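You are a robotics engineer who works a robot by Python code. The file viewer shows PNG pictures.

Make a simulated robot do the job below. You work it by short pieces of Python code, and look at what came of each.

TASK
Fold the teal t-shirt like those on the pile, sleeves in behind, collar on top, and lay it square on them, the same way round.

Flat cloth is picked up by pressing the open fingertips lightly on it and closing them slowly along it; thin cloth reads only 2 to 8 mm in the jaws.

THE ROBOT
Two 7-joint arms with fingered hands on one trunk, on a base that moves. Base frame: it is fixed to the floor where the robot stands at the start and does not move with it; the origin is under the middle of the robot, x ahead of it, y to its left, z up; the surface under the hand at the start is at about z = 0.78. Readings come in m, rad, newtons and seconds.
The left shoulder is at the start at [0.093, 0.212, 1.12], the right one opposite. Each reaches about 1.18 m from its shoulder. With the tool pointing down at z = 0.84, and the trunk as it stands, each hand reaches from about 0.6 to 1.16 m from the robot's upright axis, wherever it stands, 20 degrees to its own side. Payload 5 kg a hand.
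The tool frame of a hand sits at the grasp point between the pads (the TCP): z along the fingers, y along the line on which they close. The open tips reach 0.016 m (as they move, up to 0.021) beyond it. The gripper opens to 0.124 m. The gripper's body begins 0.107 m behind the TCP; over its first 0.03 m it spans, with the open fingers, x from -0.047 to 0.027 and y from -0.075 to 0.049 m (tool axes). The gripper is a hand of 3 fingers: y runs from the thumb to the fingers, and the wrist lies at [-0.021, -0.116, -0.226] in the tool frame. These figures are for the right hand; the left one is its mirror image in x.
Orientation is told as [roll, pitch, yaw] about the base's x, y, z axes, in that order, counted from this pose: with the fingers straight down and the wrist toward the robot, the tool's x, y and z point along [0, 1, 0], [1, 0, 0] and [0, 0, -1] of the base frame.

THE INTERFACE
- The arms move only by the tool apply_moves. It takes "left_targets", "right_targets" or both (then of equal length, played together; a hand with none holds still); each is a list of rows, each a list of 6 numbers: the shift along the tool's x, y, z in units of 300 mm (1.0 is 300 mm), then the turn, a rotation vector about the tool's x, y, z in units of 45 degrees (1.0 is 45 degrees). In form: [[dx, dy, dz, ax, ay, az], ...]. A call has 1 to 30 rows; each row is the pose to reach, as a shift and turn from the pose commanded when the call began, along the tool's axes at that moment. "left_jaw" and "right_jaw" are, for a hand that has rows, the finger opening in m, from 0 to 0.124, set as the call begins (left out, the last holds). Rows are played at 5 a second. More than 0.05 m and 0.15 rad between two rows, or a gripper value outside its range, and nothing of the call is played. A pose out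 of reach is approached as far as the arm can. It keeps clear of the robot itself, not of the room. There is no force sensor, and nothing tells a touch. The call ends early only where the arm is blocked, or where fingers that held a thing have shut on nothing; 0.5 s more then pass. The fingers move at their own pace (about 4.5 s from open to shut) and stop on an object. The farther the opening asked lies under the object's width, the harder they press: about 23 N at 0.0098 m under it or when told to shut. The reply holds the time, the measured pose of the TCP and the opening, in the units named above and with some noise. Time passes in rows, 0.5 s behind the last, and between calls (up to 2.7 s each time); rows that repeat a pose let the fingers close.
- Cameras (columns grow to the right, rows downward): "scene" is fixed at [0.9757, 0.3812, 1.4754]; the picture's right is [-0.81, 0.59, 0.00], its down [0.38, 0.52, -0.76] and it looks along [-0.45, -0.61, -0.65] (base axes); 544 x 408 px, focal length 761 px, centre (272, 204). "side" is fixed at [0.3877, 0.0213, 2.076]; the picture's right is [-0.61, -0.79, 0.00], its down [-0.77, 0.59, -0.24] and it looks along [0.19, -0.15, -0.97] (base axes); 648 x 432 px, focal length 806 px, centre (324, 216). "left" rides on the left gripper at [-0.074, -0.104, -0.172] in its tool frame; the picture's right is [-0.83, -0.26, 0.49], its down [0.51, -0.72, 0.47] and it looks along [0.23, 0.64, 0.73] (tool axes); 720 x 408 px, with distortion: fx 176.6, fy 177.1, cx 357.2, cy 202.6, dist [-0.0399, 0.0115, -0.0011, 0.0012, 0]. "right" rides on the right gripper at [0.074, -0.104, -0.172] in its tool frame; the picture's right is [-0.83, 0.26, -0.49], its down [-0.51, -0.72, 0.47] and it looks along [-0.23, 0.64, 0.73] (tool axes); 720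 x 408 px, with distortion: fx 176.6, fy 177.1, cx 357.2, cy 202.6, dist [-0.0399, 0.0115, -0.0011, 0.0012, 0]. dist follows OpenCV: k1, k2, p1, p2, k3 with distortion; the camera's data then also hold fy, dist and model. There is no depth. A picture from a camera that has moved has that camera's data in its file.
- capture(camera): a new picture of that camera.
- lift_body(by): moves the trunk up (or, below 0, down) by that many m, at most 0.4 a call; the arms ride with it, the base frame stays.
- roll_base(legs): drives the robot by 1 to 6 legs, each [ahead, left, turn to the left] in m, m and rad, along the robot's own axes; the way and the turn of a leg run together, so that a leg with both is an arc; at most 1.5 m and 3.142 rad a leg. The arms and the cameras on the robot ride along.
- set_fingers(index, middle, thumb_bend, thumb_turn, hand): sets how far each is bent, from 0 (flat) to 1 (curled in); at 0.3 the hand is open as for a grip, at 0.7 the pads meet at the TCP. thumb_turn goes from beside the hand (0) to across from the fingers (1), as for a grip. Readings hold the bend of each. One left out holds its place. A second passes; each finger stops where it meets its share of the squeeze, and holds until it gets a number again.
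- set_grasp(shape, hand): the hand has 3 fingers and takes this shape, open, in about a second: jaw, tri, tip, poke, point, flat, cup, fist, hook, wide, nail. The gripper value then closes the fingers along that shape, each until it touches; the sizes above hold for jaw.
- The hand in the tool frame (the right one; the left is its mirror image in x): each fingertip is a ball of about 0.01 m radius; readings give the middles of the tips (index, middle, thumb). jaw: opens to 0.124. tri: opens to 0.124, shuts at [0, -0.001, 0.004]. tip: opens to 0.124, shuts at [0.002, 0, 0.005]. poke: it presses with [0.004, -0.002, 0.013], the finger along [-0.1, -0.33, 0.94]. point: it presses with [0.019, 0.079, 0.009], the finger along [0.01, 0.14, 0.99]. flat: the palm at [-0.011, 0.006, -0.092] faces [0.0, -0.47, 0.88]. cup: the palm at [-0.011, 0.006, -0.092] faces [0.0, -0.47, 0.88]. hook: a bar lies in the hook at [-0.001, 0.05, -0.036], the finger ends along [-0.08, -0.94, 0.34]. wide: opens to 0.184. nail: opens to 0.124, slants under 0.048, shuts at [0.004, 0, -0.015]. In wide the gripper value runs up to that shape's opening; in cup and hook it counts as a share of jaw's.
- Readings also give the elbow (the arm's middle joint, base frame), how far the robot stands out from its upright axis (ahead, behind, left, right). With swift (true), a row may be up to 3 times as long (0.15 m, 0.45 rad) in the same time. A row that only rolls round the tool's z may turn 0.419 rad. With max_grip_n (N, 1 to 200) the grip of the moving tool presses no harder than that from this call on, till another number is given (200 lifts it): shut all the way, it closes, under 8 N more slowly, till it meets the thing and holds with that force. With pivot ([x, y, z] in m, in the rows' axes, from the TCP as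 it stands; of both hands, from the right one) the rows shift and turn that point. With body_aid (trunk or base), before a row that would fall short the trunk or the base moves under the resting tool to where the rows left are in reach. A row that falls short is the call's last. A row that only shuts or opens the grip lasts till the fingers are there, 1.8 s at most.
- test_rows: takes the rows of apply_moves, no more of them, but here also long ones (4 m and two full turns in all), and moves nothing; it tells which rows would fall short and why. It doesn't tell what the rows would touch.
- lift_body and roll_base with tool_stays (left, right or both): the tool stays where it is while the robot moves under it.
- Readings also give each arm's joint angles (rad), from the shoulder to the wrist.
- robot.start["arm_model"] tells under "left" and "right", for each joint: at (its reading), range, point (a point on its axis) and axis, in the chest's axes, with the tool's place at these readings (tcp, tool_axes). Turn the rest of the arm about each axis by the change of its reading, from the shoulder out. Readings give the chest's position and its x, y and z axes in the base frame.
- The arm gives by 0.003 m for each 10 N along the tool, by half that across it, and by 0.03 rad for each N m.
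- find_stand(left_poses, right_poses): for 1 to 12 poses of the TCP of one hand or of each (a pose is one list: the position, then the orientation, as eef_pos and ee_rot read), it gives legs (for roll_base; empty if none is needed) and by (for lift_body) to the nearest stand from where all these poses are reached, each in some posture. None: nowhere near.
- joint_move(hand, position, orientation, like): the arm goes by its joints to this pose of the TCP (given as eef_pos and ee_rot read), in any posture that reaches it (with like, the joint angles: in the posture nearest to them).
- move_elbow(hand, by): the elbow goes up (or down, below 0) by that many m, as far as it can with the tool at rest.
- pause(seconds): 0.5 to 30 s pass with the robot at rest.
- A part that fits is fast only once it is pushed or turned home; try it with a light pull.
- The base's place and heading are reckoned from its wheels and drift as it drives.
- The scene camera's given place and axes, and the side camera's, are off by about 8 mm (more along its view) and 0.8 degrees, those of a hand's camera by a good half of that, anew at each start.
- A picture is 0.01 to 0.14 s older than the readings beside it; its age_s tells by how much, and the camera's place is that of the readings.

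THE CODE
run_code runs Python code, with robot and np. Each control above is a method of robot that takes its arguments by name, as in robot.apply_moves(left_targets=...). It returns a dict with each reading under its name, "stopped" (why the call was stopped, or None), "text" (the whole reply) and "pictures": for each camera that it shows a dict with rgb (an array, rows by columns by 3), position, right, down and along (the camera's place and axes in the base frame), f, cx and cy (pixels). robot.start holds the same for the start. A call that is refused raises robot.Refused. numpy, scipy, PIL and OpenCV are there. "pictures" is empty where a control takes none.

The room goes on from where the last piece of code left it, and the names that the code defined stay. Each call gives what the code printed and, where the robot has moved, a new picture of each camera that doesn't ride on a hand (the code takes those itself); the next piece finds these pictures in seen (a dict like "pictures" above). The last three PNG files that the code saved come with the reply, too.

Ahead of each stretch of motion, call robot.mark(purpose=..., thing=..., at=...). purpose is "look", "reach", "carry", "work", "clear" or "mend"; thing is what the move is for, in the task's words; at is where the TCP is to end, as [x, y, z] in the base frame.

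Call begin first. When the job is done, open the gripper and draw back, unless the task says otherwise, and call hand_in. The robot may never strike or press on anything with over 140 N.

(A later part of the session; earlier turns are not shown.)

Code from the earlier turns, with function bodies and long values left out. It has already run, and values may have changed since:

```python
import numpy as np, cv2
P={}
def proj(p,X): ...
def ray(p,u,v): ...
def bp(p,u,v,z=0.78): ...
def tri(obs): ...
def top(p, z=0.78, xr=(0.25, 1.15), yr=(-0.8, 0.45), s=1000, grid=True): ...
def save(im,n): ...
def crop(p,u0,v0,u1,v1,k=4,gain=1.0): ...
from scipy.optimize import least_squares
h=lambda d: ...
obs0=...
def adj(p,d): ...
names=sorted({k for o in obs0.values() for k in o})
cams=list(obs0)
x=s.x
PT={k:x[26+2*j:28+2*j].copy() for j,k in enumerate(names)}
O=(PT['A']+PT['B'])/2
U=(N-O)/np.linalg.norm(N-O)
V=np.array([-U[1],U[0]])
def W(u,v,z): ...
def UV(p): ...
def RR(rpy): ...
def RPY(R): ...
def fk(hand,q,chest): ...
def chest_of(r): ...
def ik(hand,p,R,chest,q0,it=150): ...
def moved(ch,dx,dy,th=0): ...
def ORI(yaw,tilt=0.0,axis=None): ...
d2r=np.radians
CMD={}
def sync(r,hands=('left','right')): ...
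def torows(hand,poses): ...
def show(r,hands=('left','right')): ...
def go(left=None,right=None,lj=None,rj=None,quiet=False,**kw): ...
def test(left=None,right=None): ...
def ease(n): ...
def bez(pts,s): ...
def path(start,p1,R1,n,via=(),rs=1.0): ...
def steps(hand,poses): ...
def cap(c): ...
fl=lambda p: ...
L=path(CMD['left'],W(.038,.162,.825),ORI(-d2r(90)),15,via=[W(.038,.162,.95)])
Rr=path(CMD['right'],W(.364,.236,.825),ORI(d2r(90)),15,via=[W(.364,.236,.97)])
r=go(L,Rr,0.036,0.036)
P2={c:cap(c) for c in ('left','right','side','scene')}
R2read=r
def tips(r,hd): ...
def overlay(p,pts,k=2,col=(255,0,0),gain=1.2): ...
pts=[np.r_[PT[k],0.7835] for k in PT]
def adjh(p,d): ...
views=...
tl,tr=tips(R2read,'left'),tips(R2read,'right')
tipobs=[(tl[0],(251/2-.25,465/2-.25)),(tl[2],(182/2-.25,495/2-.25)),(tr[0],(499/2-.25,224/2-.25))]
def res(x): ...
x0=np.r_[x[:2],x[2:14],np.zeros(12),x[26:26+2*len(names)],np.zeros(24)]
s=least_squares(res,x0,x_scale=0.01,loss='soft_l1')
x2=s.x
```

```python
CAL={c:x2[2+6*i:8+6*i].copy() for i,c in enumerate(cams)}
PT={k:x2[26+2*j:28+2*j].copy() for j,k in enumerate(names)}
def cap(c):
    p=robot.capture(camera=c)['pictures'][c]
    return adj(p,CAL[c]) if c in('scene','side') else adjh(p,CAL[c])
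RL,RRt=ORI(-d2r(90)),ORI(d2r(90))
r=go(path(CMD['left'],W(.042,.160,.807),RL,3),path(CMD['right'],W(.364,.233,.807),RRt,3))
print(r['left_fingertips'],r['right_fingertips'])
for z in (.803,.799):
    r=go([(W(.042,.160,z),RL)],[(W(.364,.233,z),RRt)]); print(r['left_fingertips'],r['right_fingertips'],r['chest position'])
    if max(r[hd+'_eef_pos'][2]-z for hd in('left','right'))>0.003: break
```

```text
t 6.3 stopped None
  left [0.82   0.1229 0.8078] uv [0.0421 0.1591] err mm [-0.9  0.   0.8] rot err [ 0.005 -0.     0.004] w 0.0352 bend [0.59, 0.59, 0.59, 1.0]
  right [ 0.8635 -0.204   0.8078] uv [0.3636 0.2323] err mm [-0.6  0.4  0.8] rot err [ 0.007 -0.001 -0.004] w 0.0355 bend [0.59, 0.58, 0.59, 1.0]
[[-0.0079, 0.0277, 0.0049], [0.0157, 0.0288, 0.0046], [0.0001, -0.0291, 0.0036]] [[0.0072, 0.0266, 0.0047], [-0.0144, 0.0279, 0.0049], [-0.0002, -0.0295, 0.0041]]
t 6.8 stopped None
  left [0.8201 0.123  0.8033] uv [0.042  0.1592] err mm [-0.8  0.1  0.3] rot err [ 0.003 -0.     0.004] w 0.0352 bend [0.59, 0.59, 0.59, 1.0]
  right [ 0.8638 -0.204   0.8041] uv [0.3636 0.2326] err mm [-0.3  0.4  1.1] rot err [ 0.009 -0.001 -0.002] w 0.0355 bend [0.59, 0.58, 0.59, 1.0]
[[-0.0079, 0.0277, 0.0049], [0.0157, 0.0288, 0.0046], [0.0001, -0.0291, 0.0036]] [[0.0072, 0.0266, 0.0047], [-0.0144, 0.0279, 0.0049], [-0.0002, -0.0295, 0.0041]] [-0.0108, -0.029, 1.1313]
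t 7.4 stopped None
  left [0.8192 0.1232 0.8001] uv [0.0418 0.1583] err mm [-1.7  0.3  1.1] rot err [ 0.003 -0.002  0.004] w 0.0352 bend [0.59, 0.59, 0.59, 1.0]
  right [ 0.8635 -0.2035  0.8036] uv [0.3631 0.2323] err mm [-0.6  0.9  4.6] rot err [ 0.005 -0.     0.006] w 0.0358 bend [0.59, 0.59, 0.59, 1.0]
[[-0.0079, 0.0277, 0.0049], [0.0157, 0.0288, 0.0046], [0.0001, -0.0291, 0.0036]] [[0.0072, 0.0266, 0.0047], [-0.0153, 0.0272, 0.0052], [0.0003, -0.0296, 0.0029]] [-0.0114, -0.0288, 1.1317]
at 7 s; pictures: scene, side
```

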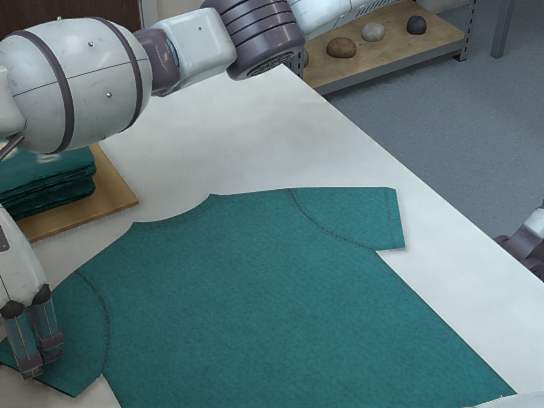

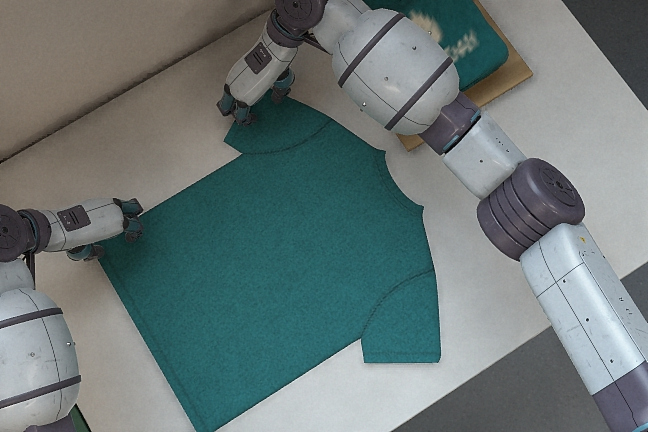

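```python
r=go([(W(.042,.161,.796),RL)],[(W(.364,.233,.8005),RRt)]); print(r['left_fingertips'],r['right_fingertips'],r['chest position'])
a=cap('left');b=cap('right')
save(np.hstack([crop(a,290,170,430,320,5,1.5),crop(b,290,170,430,320,5,1.5)]),'a.png')
```

```text
t 8.2 stopped None
  left [0.8207 0.1225 0.7967] uv [0.0424 0.1598] err mm [-1.2 -0.3  0.7] rot err [ 0.003 -0.     0.004] w 0.0352 bend [0.59, 0.59, 0.59, 1.0]
  right [ 0.8632 -0.2039  0.8039] uv [0.3635 0.232 ] err mm [-0.9  0.5  3.4] rot err [ 0.005 -0.     0.004] w 0.0358 bend [0.59, 0.59, 0.58, 1.0]
[[-0.0079, 0.0277, 0.0049], [0.0157, 0.0288, 0.0046], [0.0001, -0.0291, 0.0036]] [[0.0091, 0.0267, 0.0053], [-0.0153, 0.0272, 0.0052], [0.0003, -0.0296, 0.0029]] [-0.0113, -0.029, 1.1316]
at 8 s; pictures: scene, side, a.png
```

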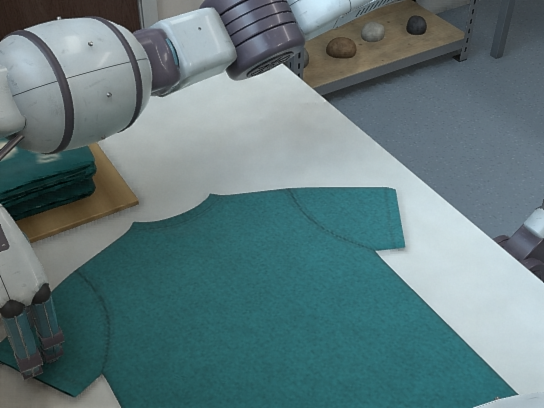

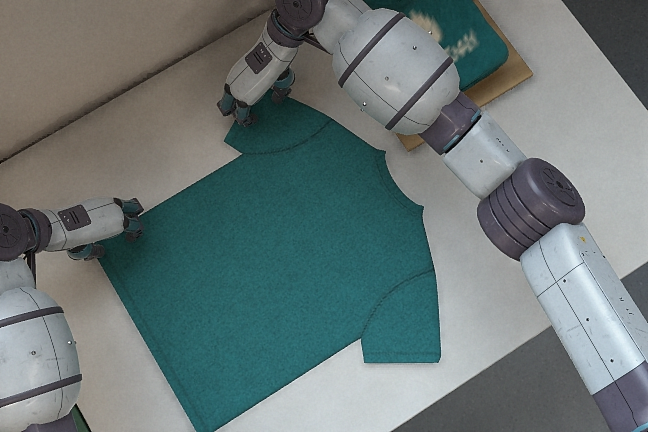

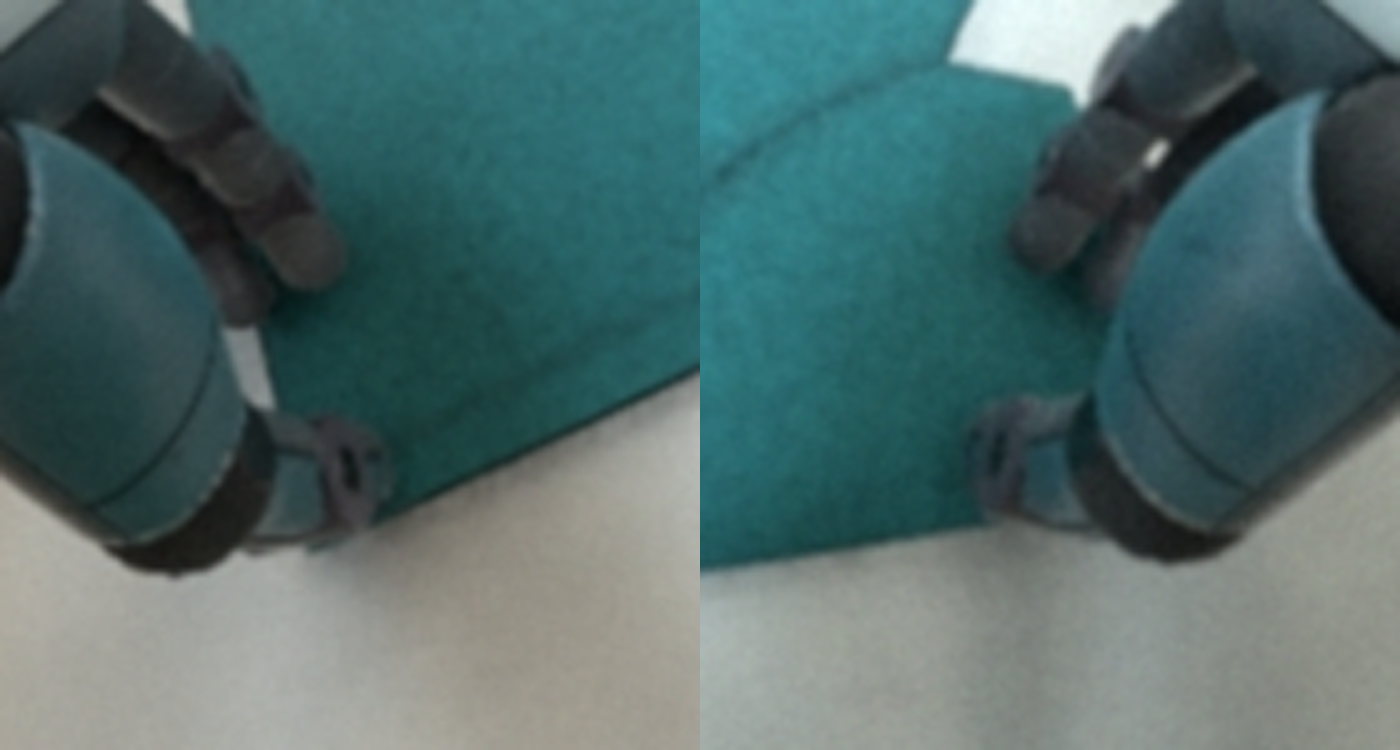

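```python
for z in (.792,.789):
    r=go([(W(.043,.160,z),RL)]); print(r['left_fingertips'])
    if r['left_eef_pos'][2]-z>0.002: break
```

```text
t 9.7 stopped None
  left [0.8203 0.1216 0.7928] uv [0.0433 0.1595] err mm [-0.5 -0.3  0.8] rot err [ 0.003 -0.     0.004] w 0.0384 bend [0.59, 0.59, 0.57, 1.0]
[[-0.0079, 0.0277, 0.0049], [0.0157, 0.0288, 0.0046], [-0.0006, -0.0292, 0.0032]]
t 10.3 stopped None
  left [0.8199 0.1216 0.7916] uv [0.0434 0.1591] err mm [-0.9 -0.3  2.6] rot err [ 0.003 -0.002  0.004] w 0.0326 bend [0.61, 0.6, 0.6, 1.0]
[[-0.008, 0.0249, 0.0042], [0.0153, 0.0261, 0.0041], [-0.0008, -0.0246, 0.0025]]
at 10 s; pictures: scene, side
```

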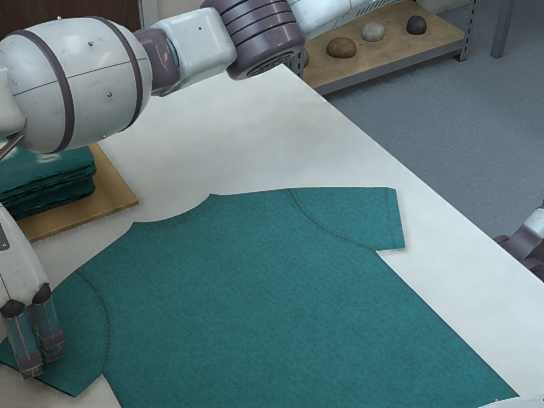

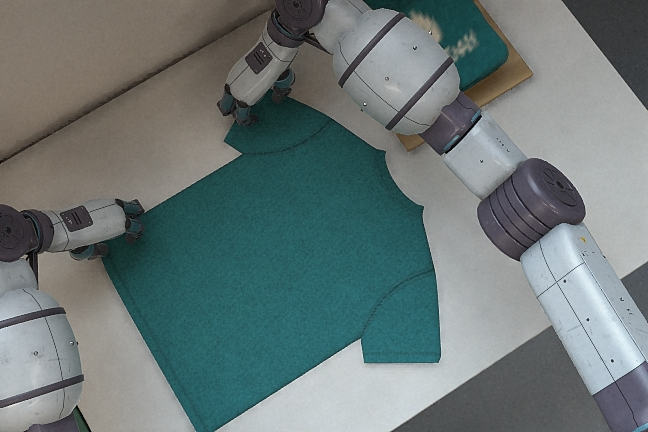

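```python
robot.mark(purpose='reach',thing='pinch the far hem corner and far sleeve of the teal t-shirt',at=fl(W(.364,.233,.80)))
L=[(W(.043+.013*min(1,(i+1)/6),.160,.789),RL) for i in range(8)]
Rr=[(W(.364,.233,.8005),RRt) for i in range(8)]
r=go(L,Rr,0.0,0.0); print(r['left_fingertips'],r['right_fingertips'])
a=cap('left');b=cap('right')
save(np.hstack([crop(a,290,170,430,320,5,1.5),crop(b,290,170,430,320,5,1.5)]),'a.png')
```

```text
t 12.4 stopped None
  left [0.8189 0.1084 0.7911] uv [0.0566 0.1593] err mm [-0.7 -0.5  2.1] rot err [ 0.003 -0.002  0.004] w 0.0067 bend [0.71, 0.71, 0.72, 1.0]
  right [ 0.8626 -0.2035  0.8043] uv [0.3632 0.2314] err mm [-1.5  0.9  3.8] rot err [ 0.003 -0.     0.006] w 0.0 bend [0.7, 0.71, 0.7, 1.0]
[[-0.0084, 0.0097, 0.0024], [0.0149, 0.0081, 0.0033], [0.0017, -0.0024, -0.0003]] [[0.0093, 0.0034, 0.0043], [-0.0144, 0.0026, 0.0056], [0.0004, -0.0129, 0.0048]]
at 12 s; pictures: scene, side, a.png
```

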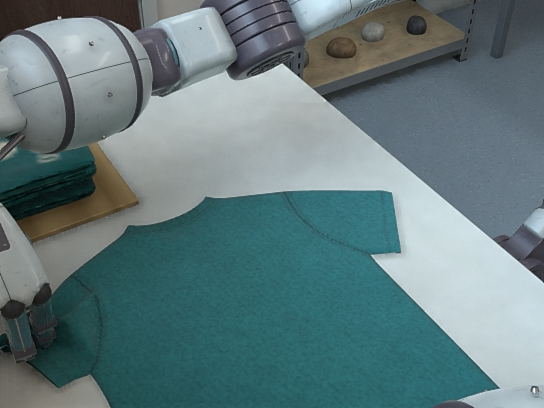

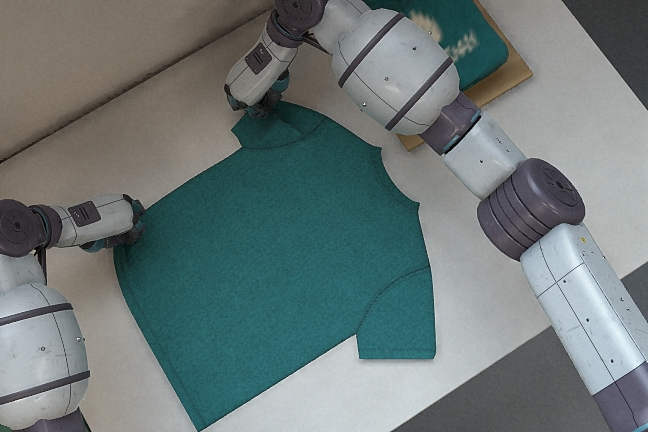

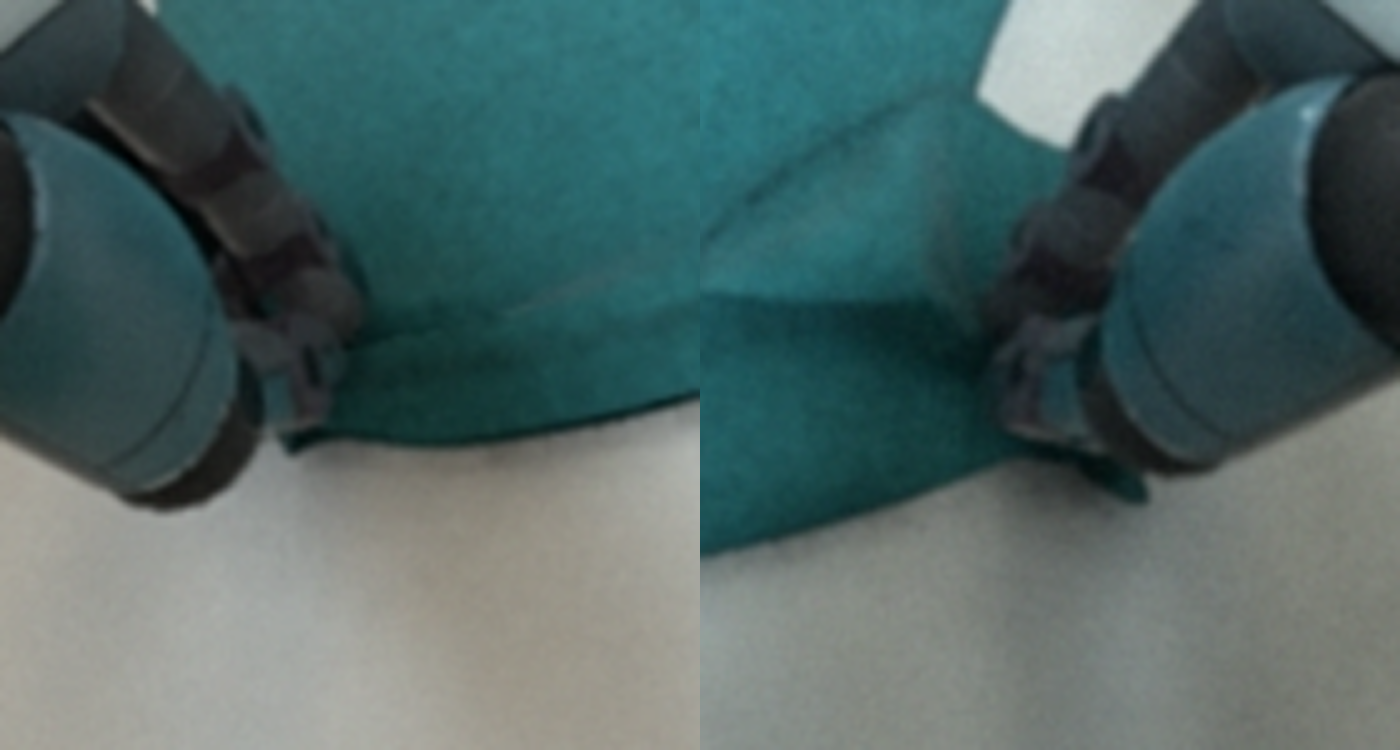

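```python
def topuv(p,z=0.789,ur=(-0.08,0.58),vr=(-0.32,0.34),s=1500,gain=1.25,g=0.05):
    us=np.arange(ur[0],ur[1],1/s); vs=np.arange(vr[1],vr[0],-1/s)
    Vv,Uu=np.meshgrid(vs,us,indexing='ij')
    X=O+Uu[...,None]*U+Vv[...,None]*V
    uv=proj(p,np.concatenate([X,np.full(Uu.shape+(1,),z)],-1)).astype(np.float32)
    im=np.clip(cv2.remap(p['rgb'],uv[...,0],uv[...,1],cv2.INTER_CUBIC)*float(gain),0,255).astype(np.uint8)
    ov=im.copy()
    for u in np.arange(np.ceil(ur[0]/g)*g,ur[1],g):
        c=int(round((u-ur[0])*s)); cv2.line(ov,(c,0),(c,im.shape[0]),(255,255,0),1)
        for t in(im,ov):cv2.putText(t,f'{u:.2f}',(c+2,12),0,0.42,(255,0,0),1)
    for v in np.arange(np.ceil(vr[0]/g)*g,vr[1],g):
        c=int(round((vr[1]-v)*s)); cv2.line(ov,(0,c),(im.shape[1],c),(255,255,0),1)
        for t in(im,ov):cv2.putText(t,f'{v:.2f}',(2,c-2),0,0.42,(255,0,0),1)
    return cv2.addWeighted(im,0.78,ov,0.22,0)
save(topuv(cap('side')),'a.png'); save(topuv(cap('scene')),'b.png')
```

```text
at 12 s; pictures: a.png, b.png
```

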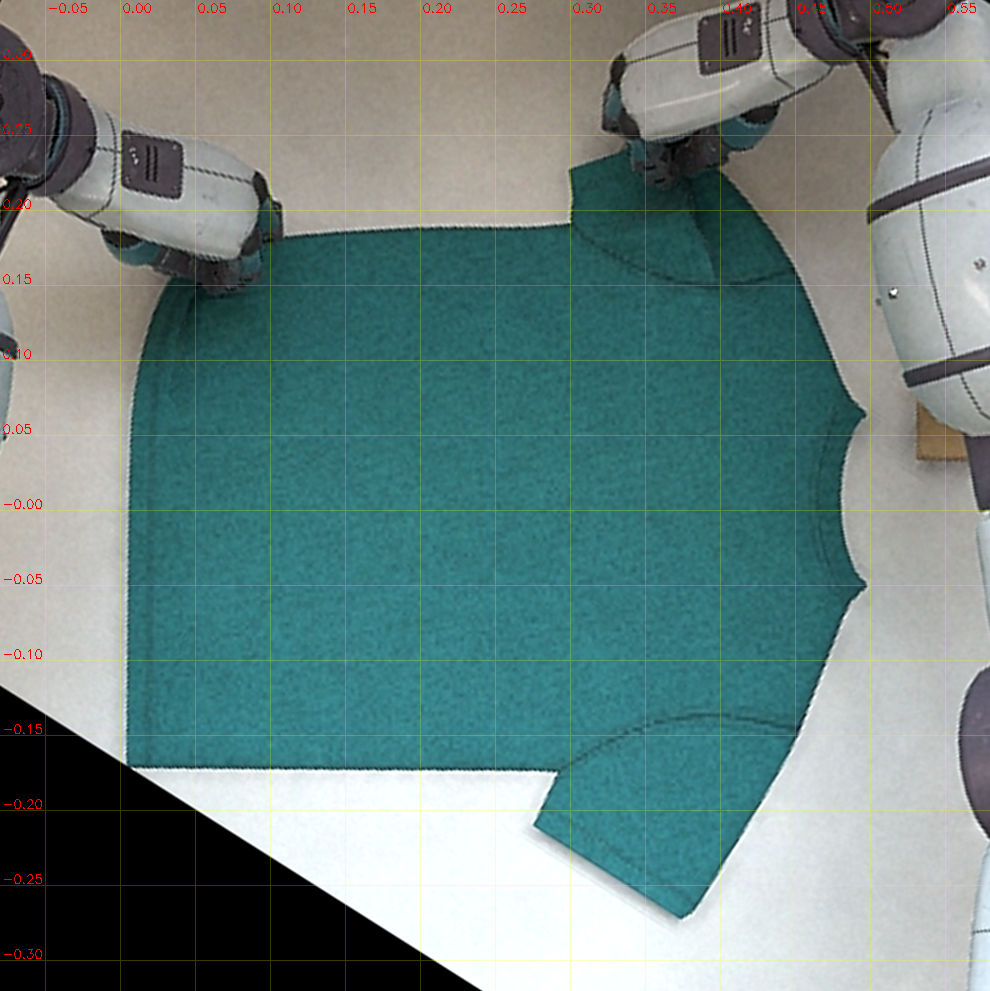

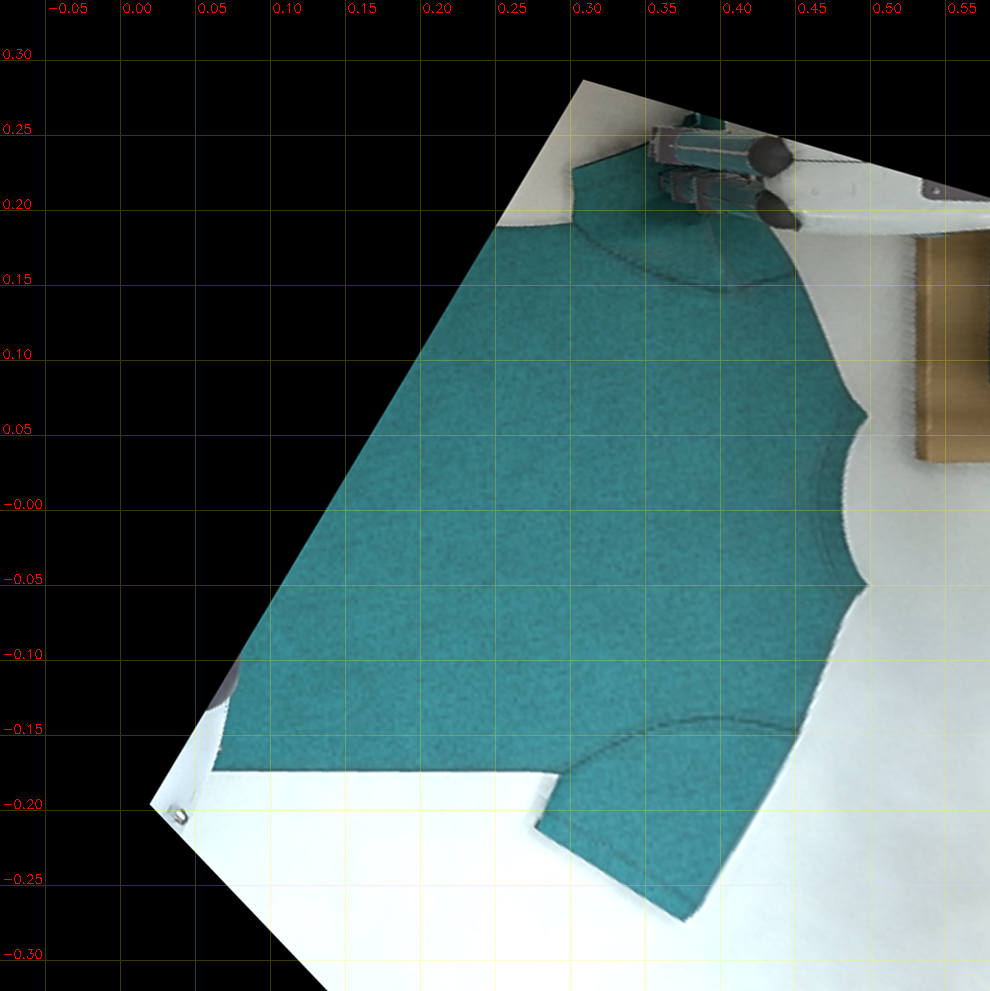

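```python
ZC={'left':0.793,'right':0.804}
def arc(hand,u,v0,vf,a0,a1,n,yaw,tmax,zend=0.018,hs=0.92,u1=None):
    out=[];Rad=v0-vf; sg=-np.sign(Rad)
    for k in range(1,n+1):
        a=a0+(a1-a0)*k/n; f=a/np.pi
        uu=u if u1 is None else u+(u1-u)*f
        out.append((W(uu,vf+Rad*np.cos(a),ZC[hand]+hs*abs(Rad)*np.sin(a)+zend*f**2),ORI(yaw,sg*tmax*f)))
    return out
robot.mark(purpose='work',thing='fold the far side and sleeve of the teal t-shirt in',at=fl(W(.364,-.03,.822)))
L1=arc('left',.056,.160,.100,0,d2r(90),9,-d2r(90),.72); Rr1=arc('right',.364,.233,.100,0,d2r(90),9,d2r(90),.72)
L2=arc('left',.056,.160,.100,d2r(90),np.pi,10,-d2r(90),.72); Rr2=arc('right',.364,.233,.100,d2r(90),np.pi,10,d2r(90),.72)
print(steps('left',L1+L2),steps('right',Rr1+Rr2)); test(L1+L2,Rr1+Rr2)
r=go(L1,Rr1)
a=cap('left');b=cap('right')
save(np.hstack([crop(a,250,100,550,380,2.5,1.5),crop(b,170,100,470,380,2.5,1.5)]),'a.png');save(topuv(cap('side')),'b.png')
```

```text
(np.float64(0.0137), 0.04) (np.float64(0.0249), 0.04)
every row is in reach
left fingertips at the last pose, as now bent (base frame): [[0.695, 0.111, 0.804], [0.712, 0.111, 0.819], [0.7, 0.122, 0.813]]
right fingertips at the last pose, as now bent (base frame): [[0.596, -0.176, 0.813], [0.613, -0.179, 0.829], [0.601, -0.192, 0.819]]
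t 15.0 stopped None
  left [0.7591 0.1142 0.8524] uv [0.0563 0.0992] err mm [-0.8 -0.2 -0.3] rot err [0.    0.002 0.   ] w 0.0006 bend [0.7, 0.72, 0.73, 1.0]
  right [ 0.7305 -0.1925  0.9318] uv [0.3643 0.0988] err mm [-1.2 -0.2  0.9] rot err [-0.    -0.003  0.005] w 0.0 bend [0.71, 0.71, 0.71, 1.0]
at 15 s; pictures: scene, side, a.png, b.png
```

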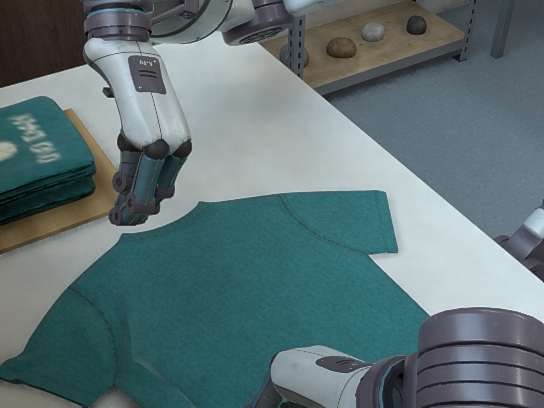

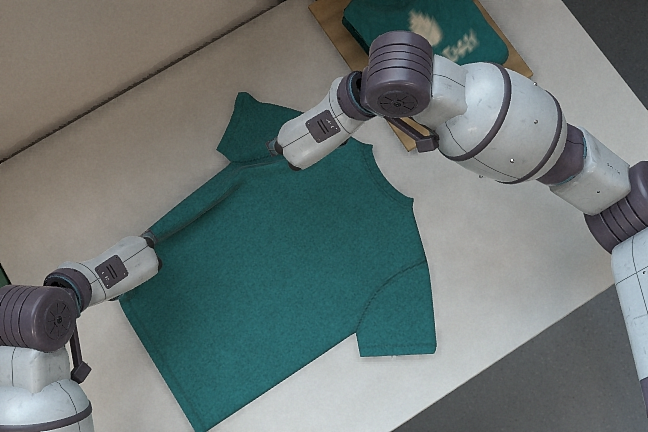

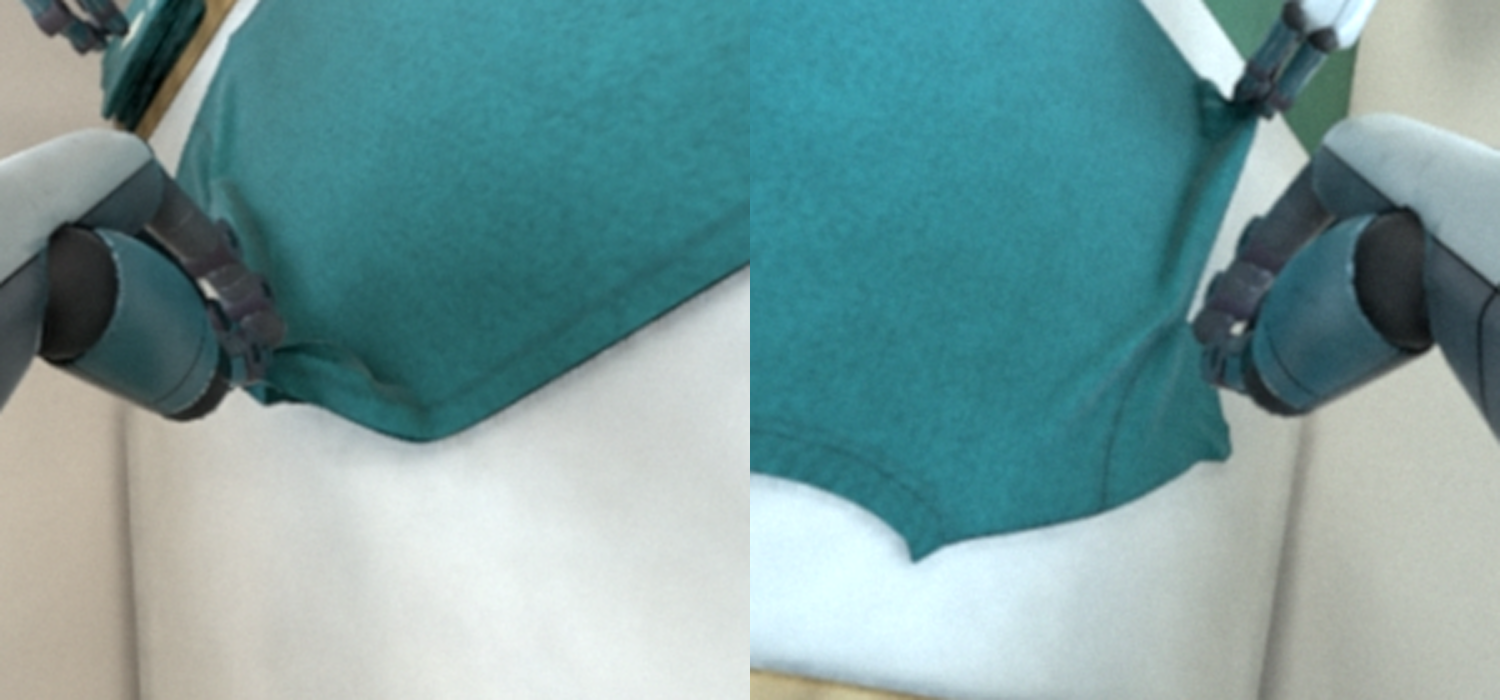

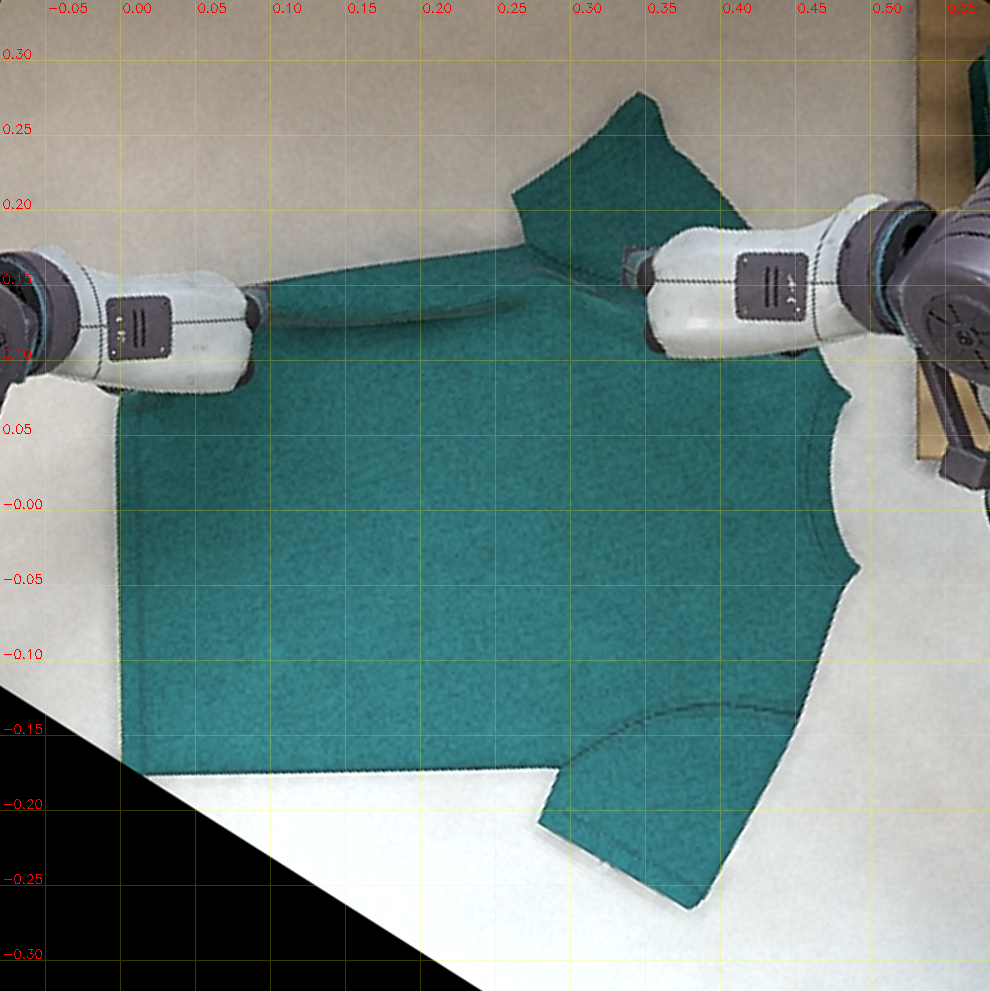

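```python
sc=cap('scene'); sd=cap('side')
save(crop(sc,0,230,260,408,5,1.5),'a.png'); save(np.hstack([crop(a,330,210,450,300,6,1.7),crop(b,330,110,420,200,6,1.7)]),'b.png'); save(crop(sd,190,70,320,200,7,1.6),'c.png')
print(r['left_fingertips'],r['right_fingertips'])
```

```text
[[-0.0094, 0.0081, 0.0046], [0.0164, 0.005, 0.001], [0.0015, -0.0007, 0.0002]] [[0.009, 0.0065, 0.0051], [-0.0164, 0.005, 0.0041], [-0.0013, -0.0082, 0.0032]]
at 15 s; pictures: a.png, b.png, c.png
```

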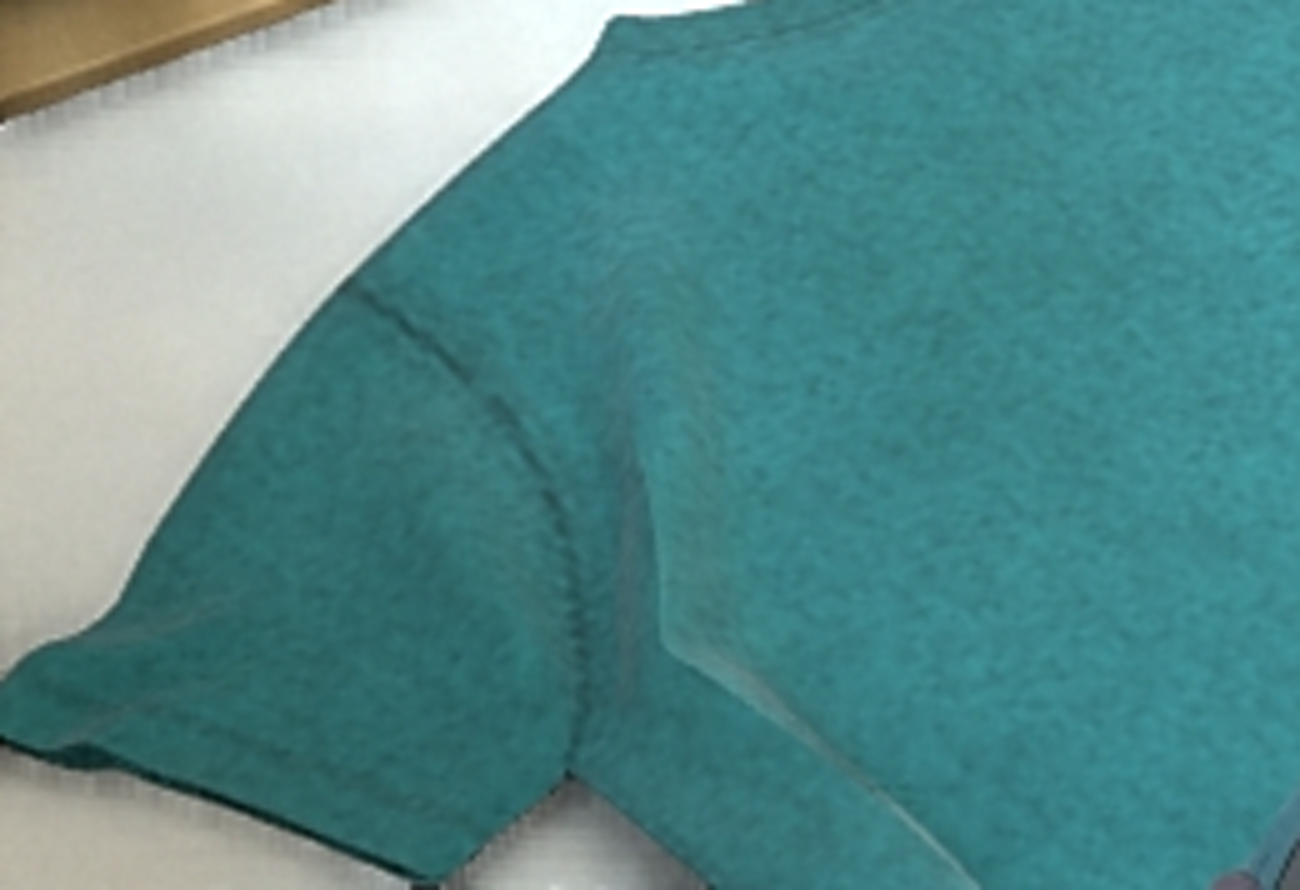

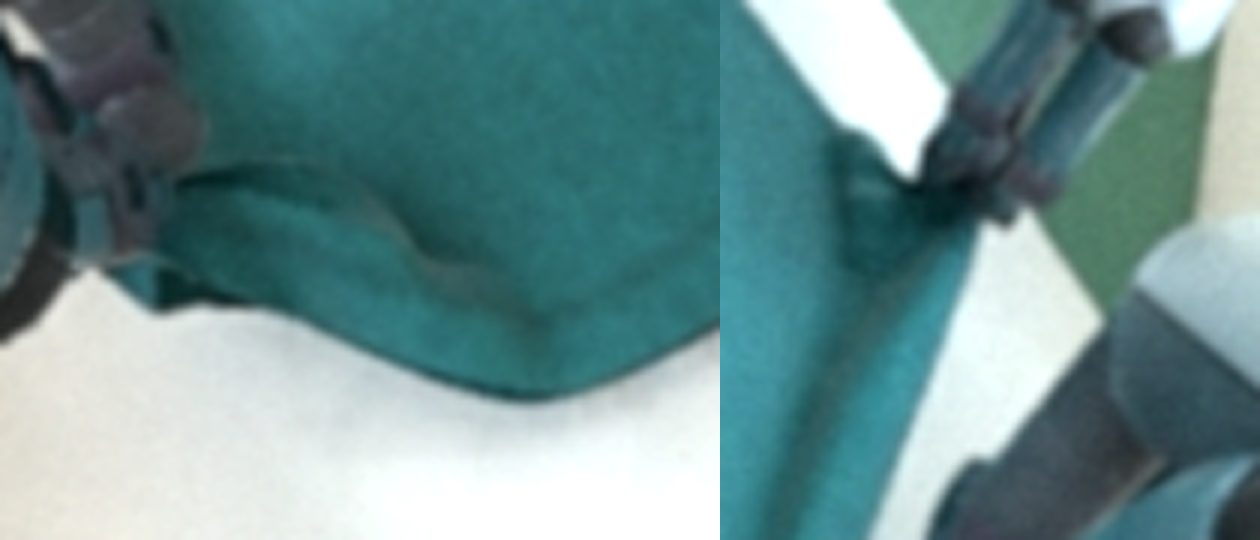

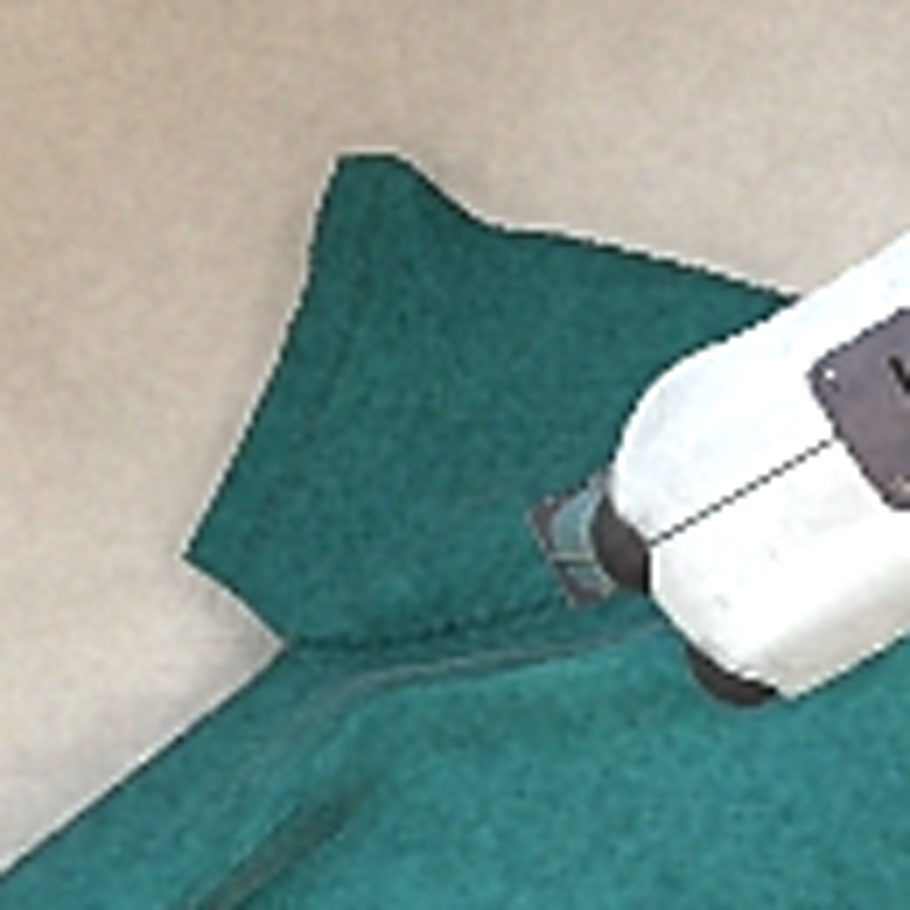

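```python
robot.mark(purpose='mend',thing='far sleeve of the teal t-shirt, which slipped out',at=fl(W(.362,.2175,.803)))
RS=ORI(d2r(40))
Rr=path(CMD['right'],W(.362,.2175,.8065),RS,13,via=[W(.362,.2175,.92)],rs=0.85)
print(steps('right',Rr))
r=go(None,Rr,None,0.06); print(r['right_fingertips'])
if r['right_eef_pos'][2]-.8065<0.002:
    r=go(None,[(W(.362,.2175,.803),RS)]); print(r['right_fingertips'])
b=cap('right'); save(crop(b,270,150,450,330,5,1.5),'a.png')
```

```text
(np.float64(0.0166), 0.106)
t 18.0 stopped None
  right [ 0.8482 -0.2004  0.8067] uv [0.3614 0.2168] err mm [-0.7  0.6  0.2] rot err [ 0.002 -0.003 -0.001] w 0.0589 bend [0.51, 0.51, 0.52, 1.0]
[[0.008, 0.0395, 0.0058], [-0.0158, 0.0396, 0.0049], [0.0004, -0.0404, 0.0039]]
t 18.5 stopped None
  right [ 0.8476 -0.2011  0.8042] uv [0.3622 0.2162] err mm [-1.3 -0.1  1.2] rot err [ 0.003 -0.004 -0.001] w 0.0589 bend [0.51, 0.51, 0.52, 1.0]
[[0.008, 0.0395, 0.0058], [-0.0158, 0.0396, 0.0049], [0.0004, -0.0404, 0.0039]]
at 19 s; pictures: scene, side, a.png
```

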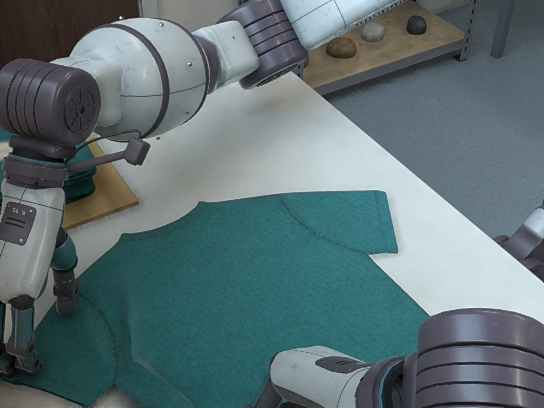

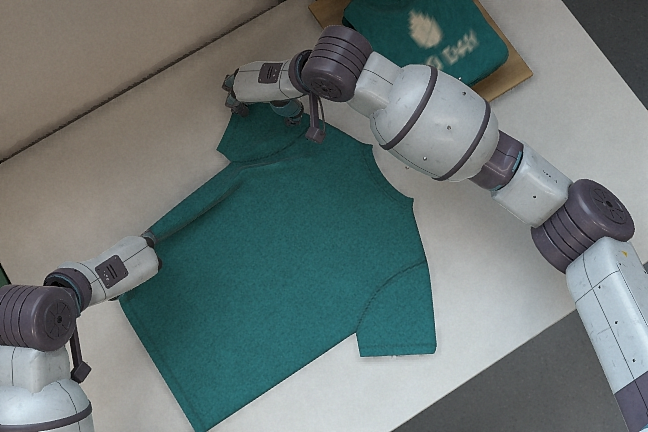

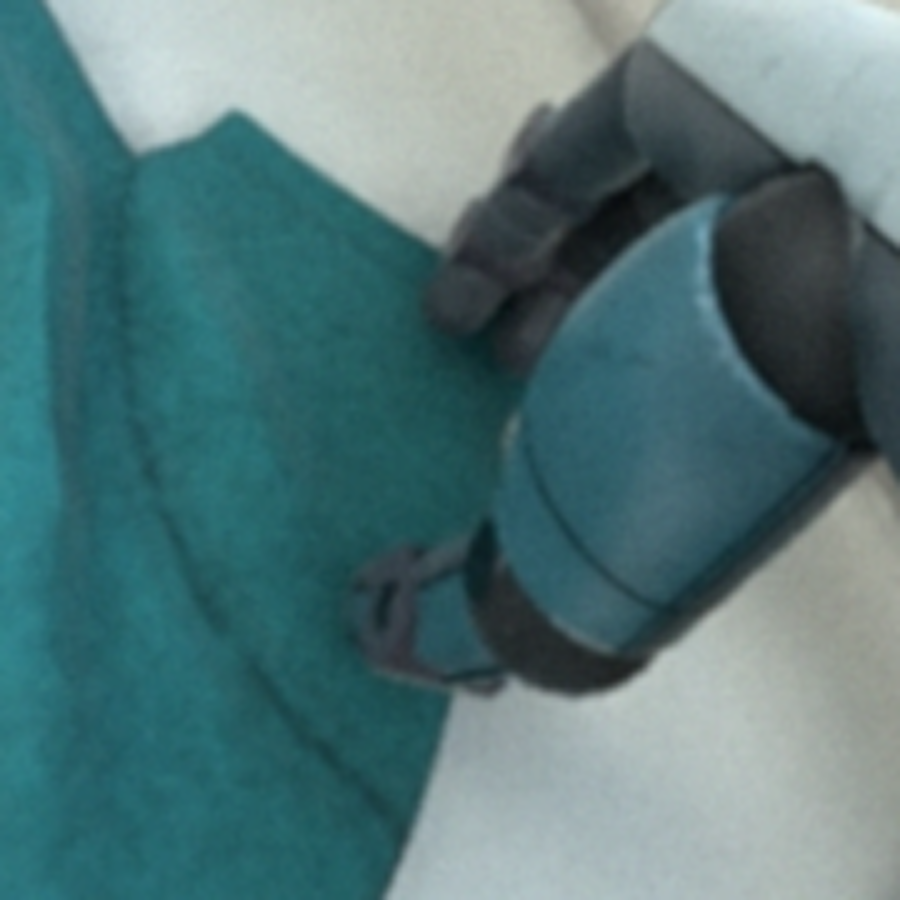

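```python
r=go(None,[(W(.362,.2175,.8003),RS)]); print(r['right_fingertips'])
zc=.8003
if r['right_eef_pos'][2]-zc<0.002:
    zc=.798; r=go(None,[(W(.362,.2175,zc),RS)]); print(r['right_fingertips'])
p0=W(.362,.2175,zc); ydir=RS[:,1]
Rr=[(p0-ydir*0.02*min(1,(i+1)/10),RS) for i in range(12)]
r=go(None,Rr,None,0.0); print(r['right_fingertips'])
b=cap('right'); save(crop(b,270,150,450,330,5,1.5),'a.png'); save(topuv(cap('side')),'b.png'); save(crop(cap('scene'),0,230,260,408,4,1.5),'c.png')
```

```text
t 18.9 stopped None
  right [ 0.8478 -0.2008  0.8034] uv [0.3619 0.2164] err mm [-1.1  0.2  3.1] rot err [ 0.004 -0.006 -0.   ] w 0.0589 bend [0.51, 0.51, 0.52, 1.0]
[[0.008, 0.0395, 0.0058], [-0.0158, 0.0396, 0.0049], [0.0004, -0.0404, 0.0039]]
t 21.7 stopped None
  right [ 0.8317 -0.2123  0.8037] uv [0.3748 0.2014] err mm [-0.8  0.1  3.4] rot err [ 0.002 -0.002 -0.   ] w 0.0 bend [0.69, 0.71, 0.69, 1.0]
[[0.0074, 0.0045, 0.0059], [-0.0148, 0.0046, 0.004], [0.0005, -0.0142, 0.004]]
at 22 s; pictures: scene, side, a.png, b.png, c.png
```

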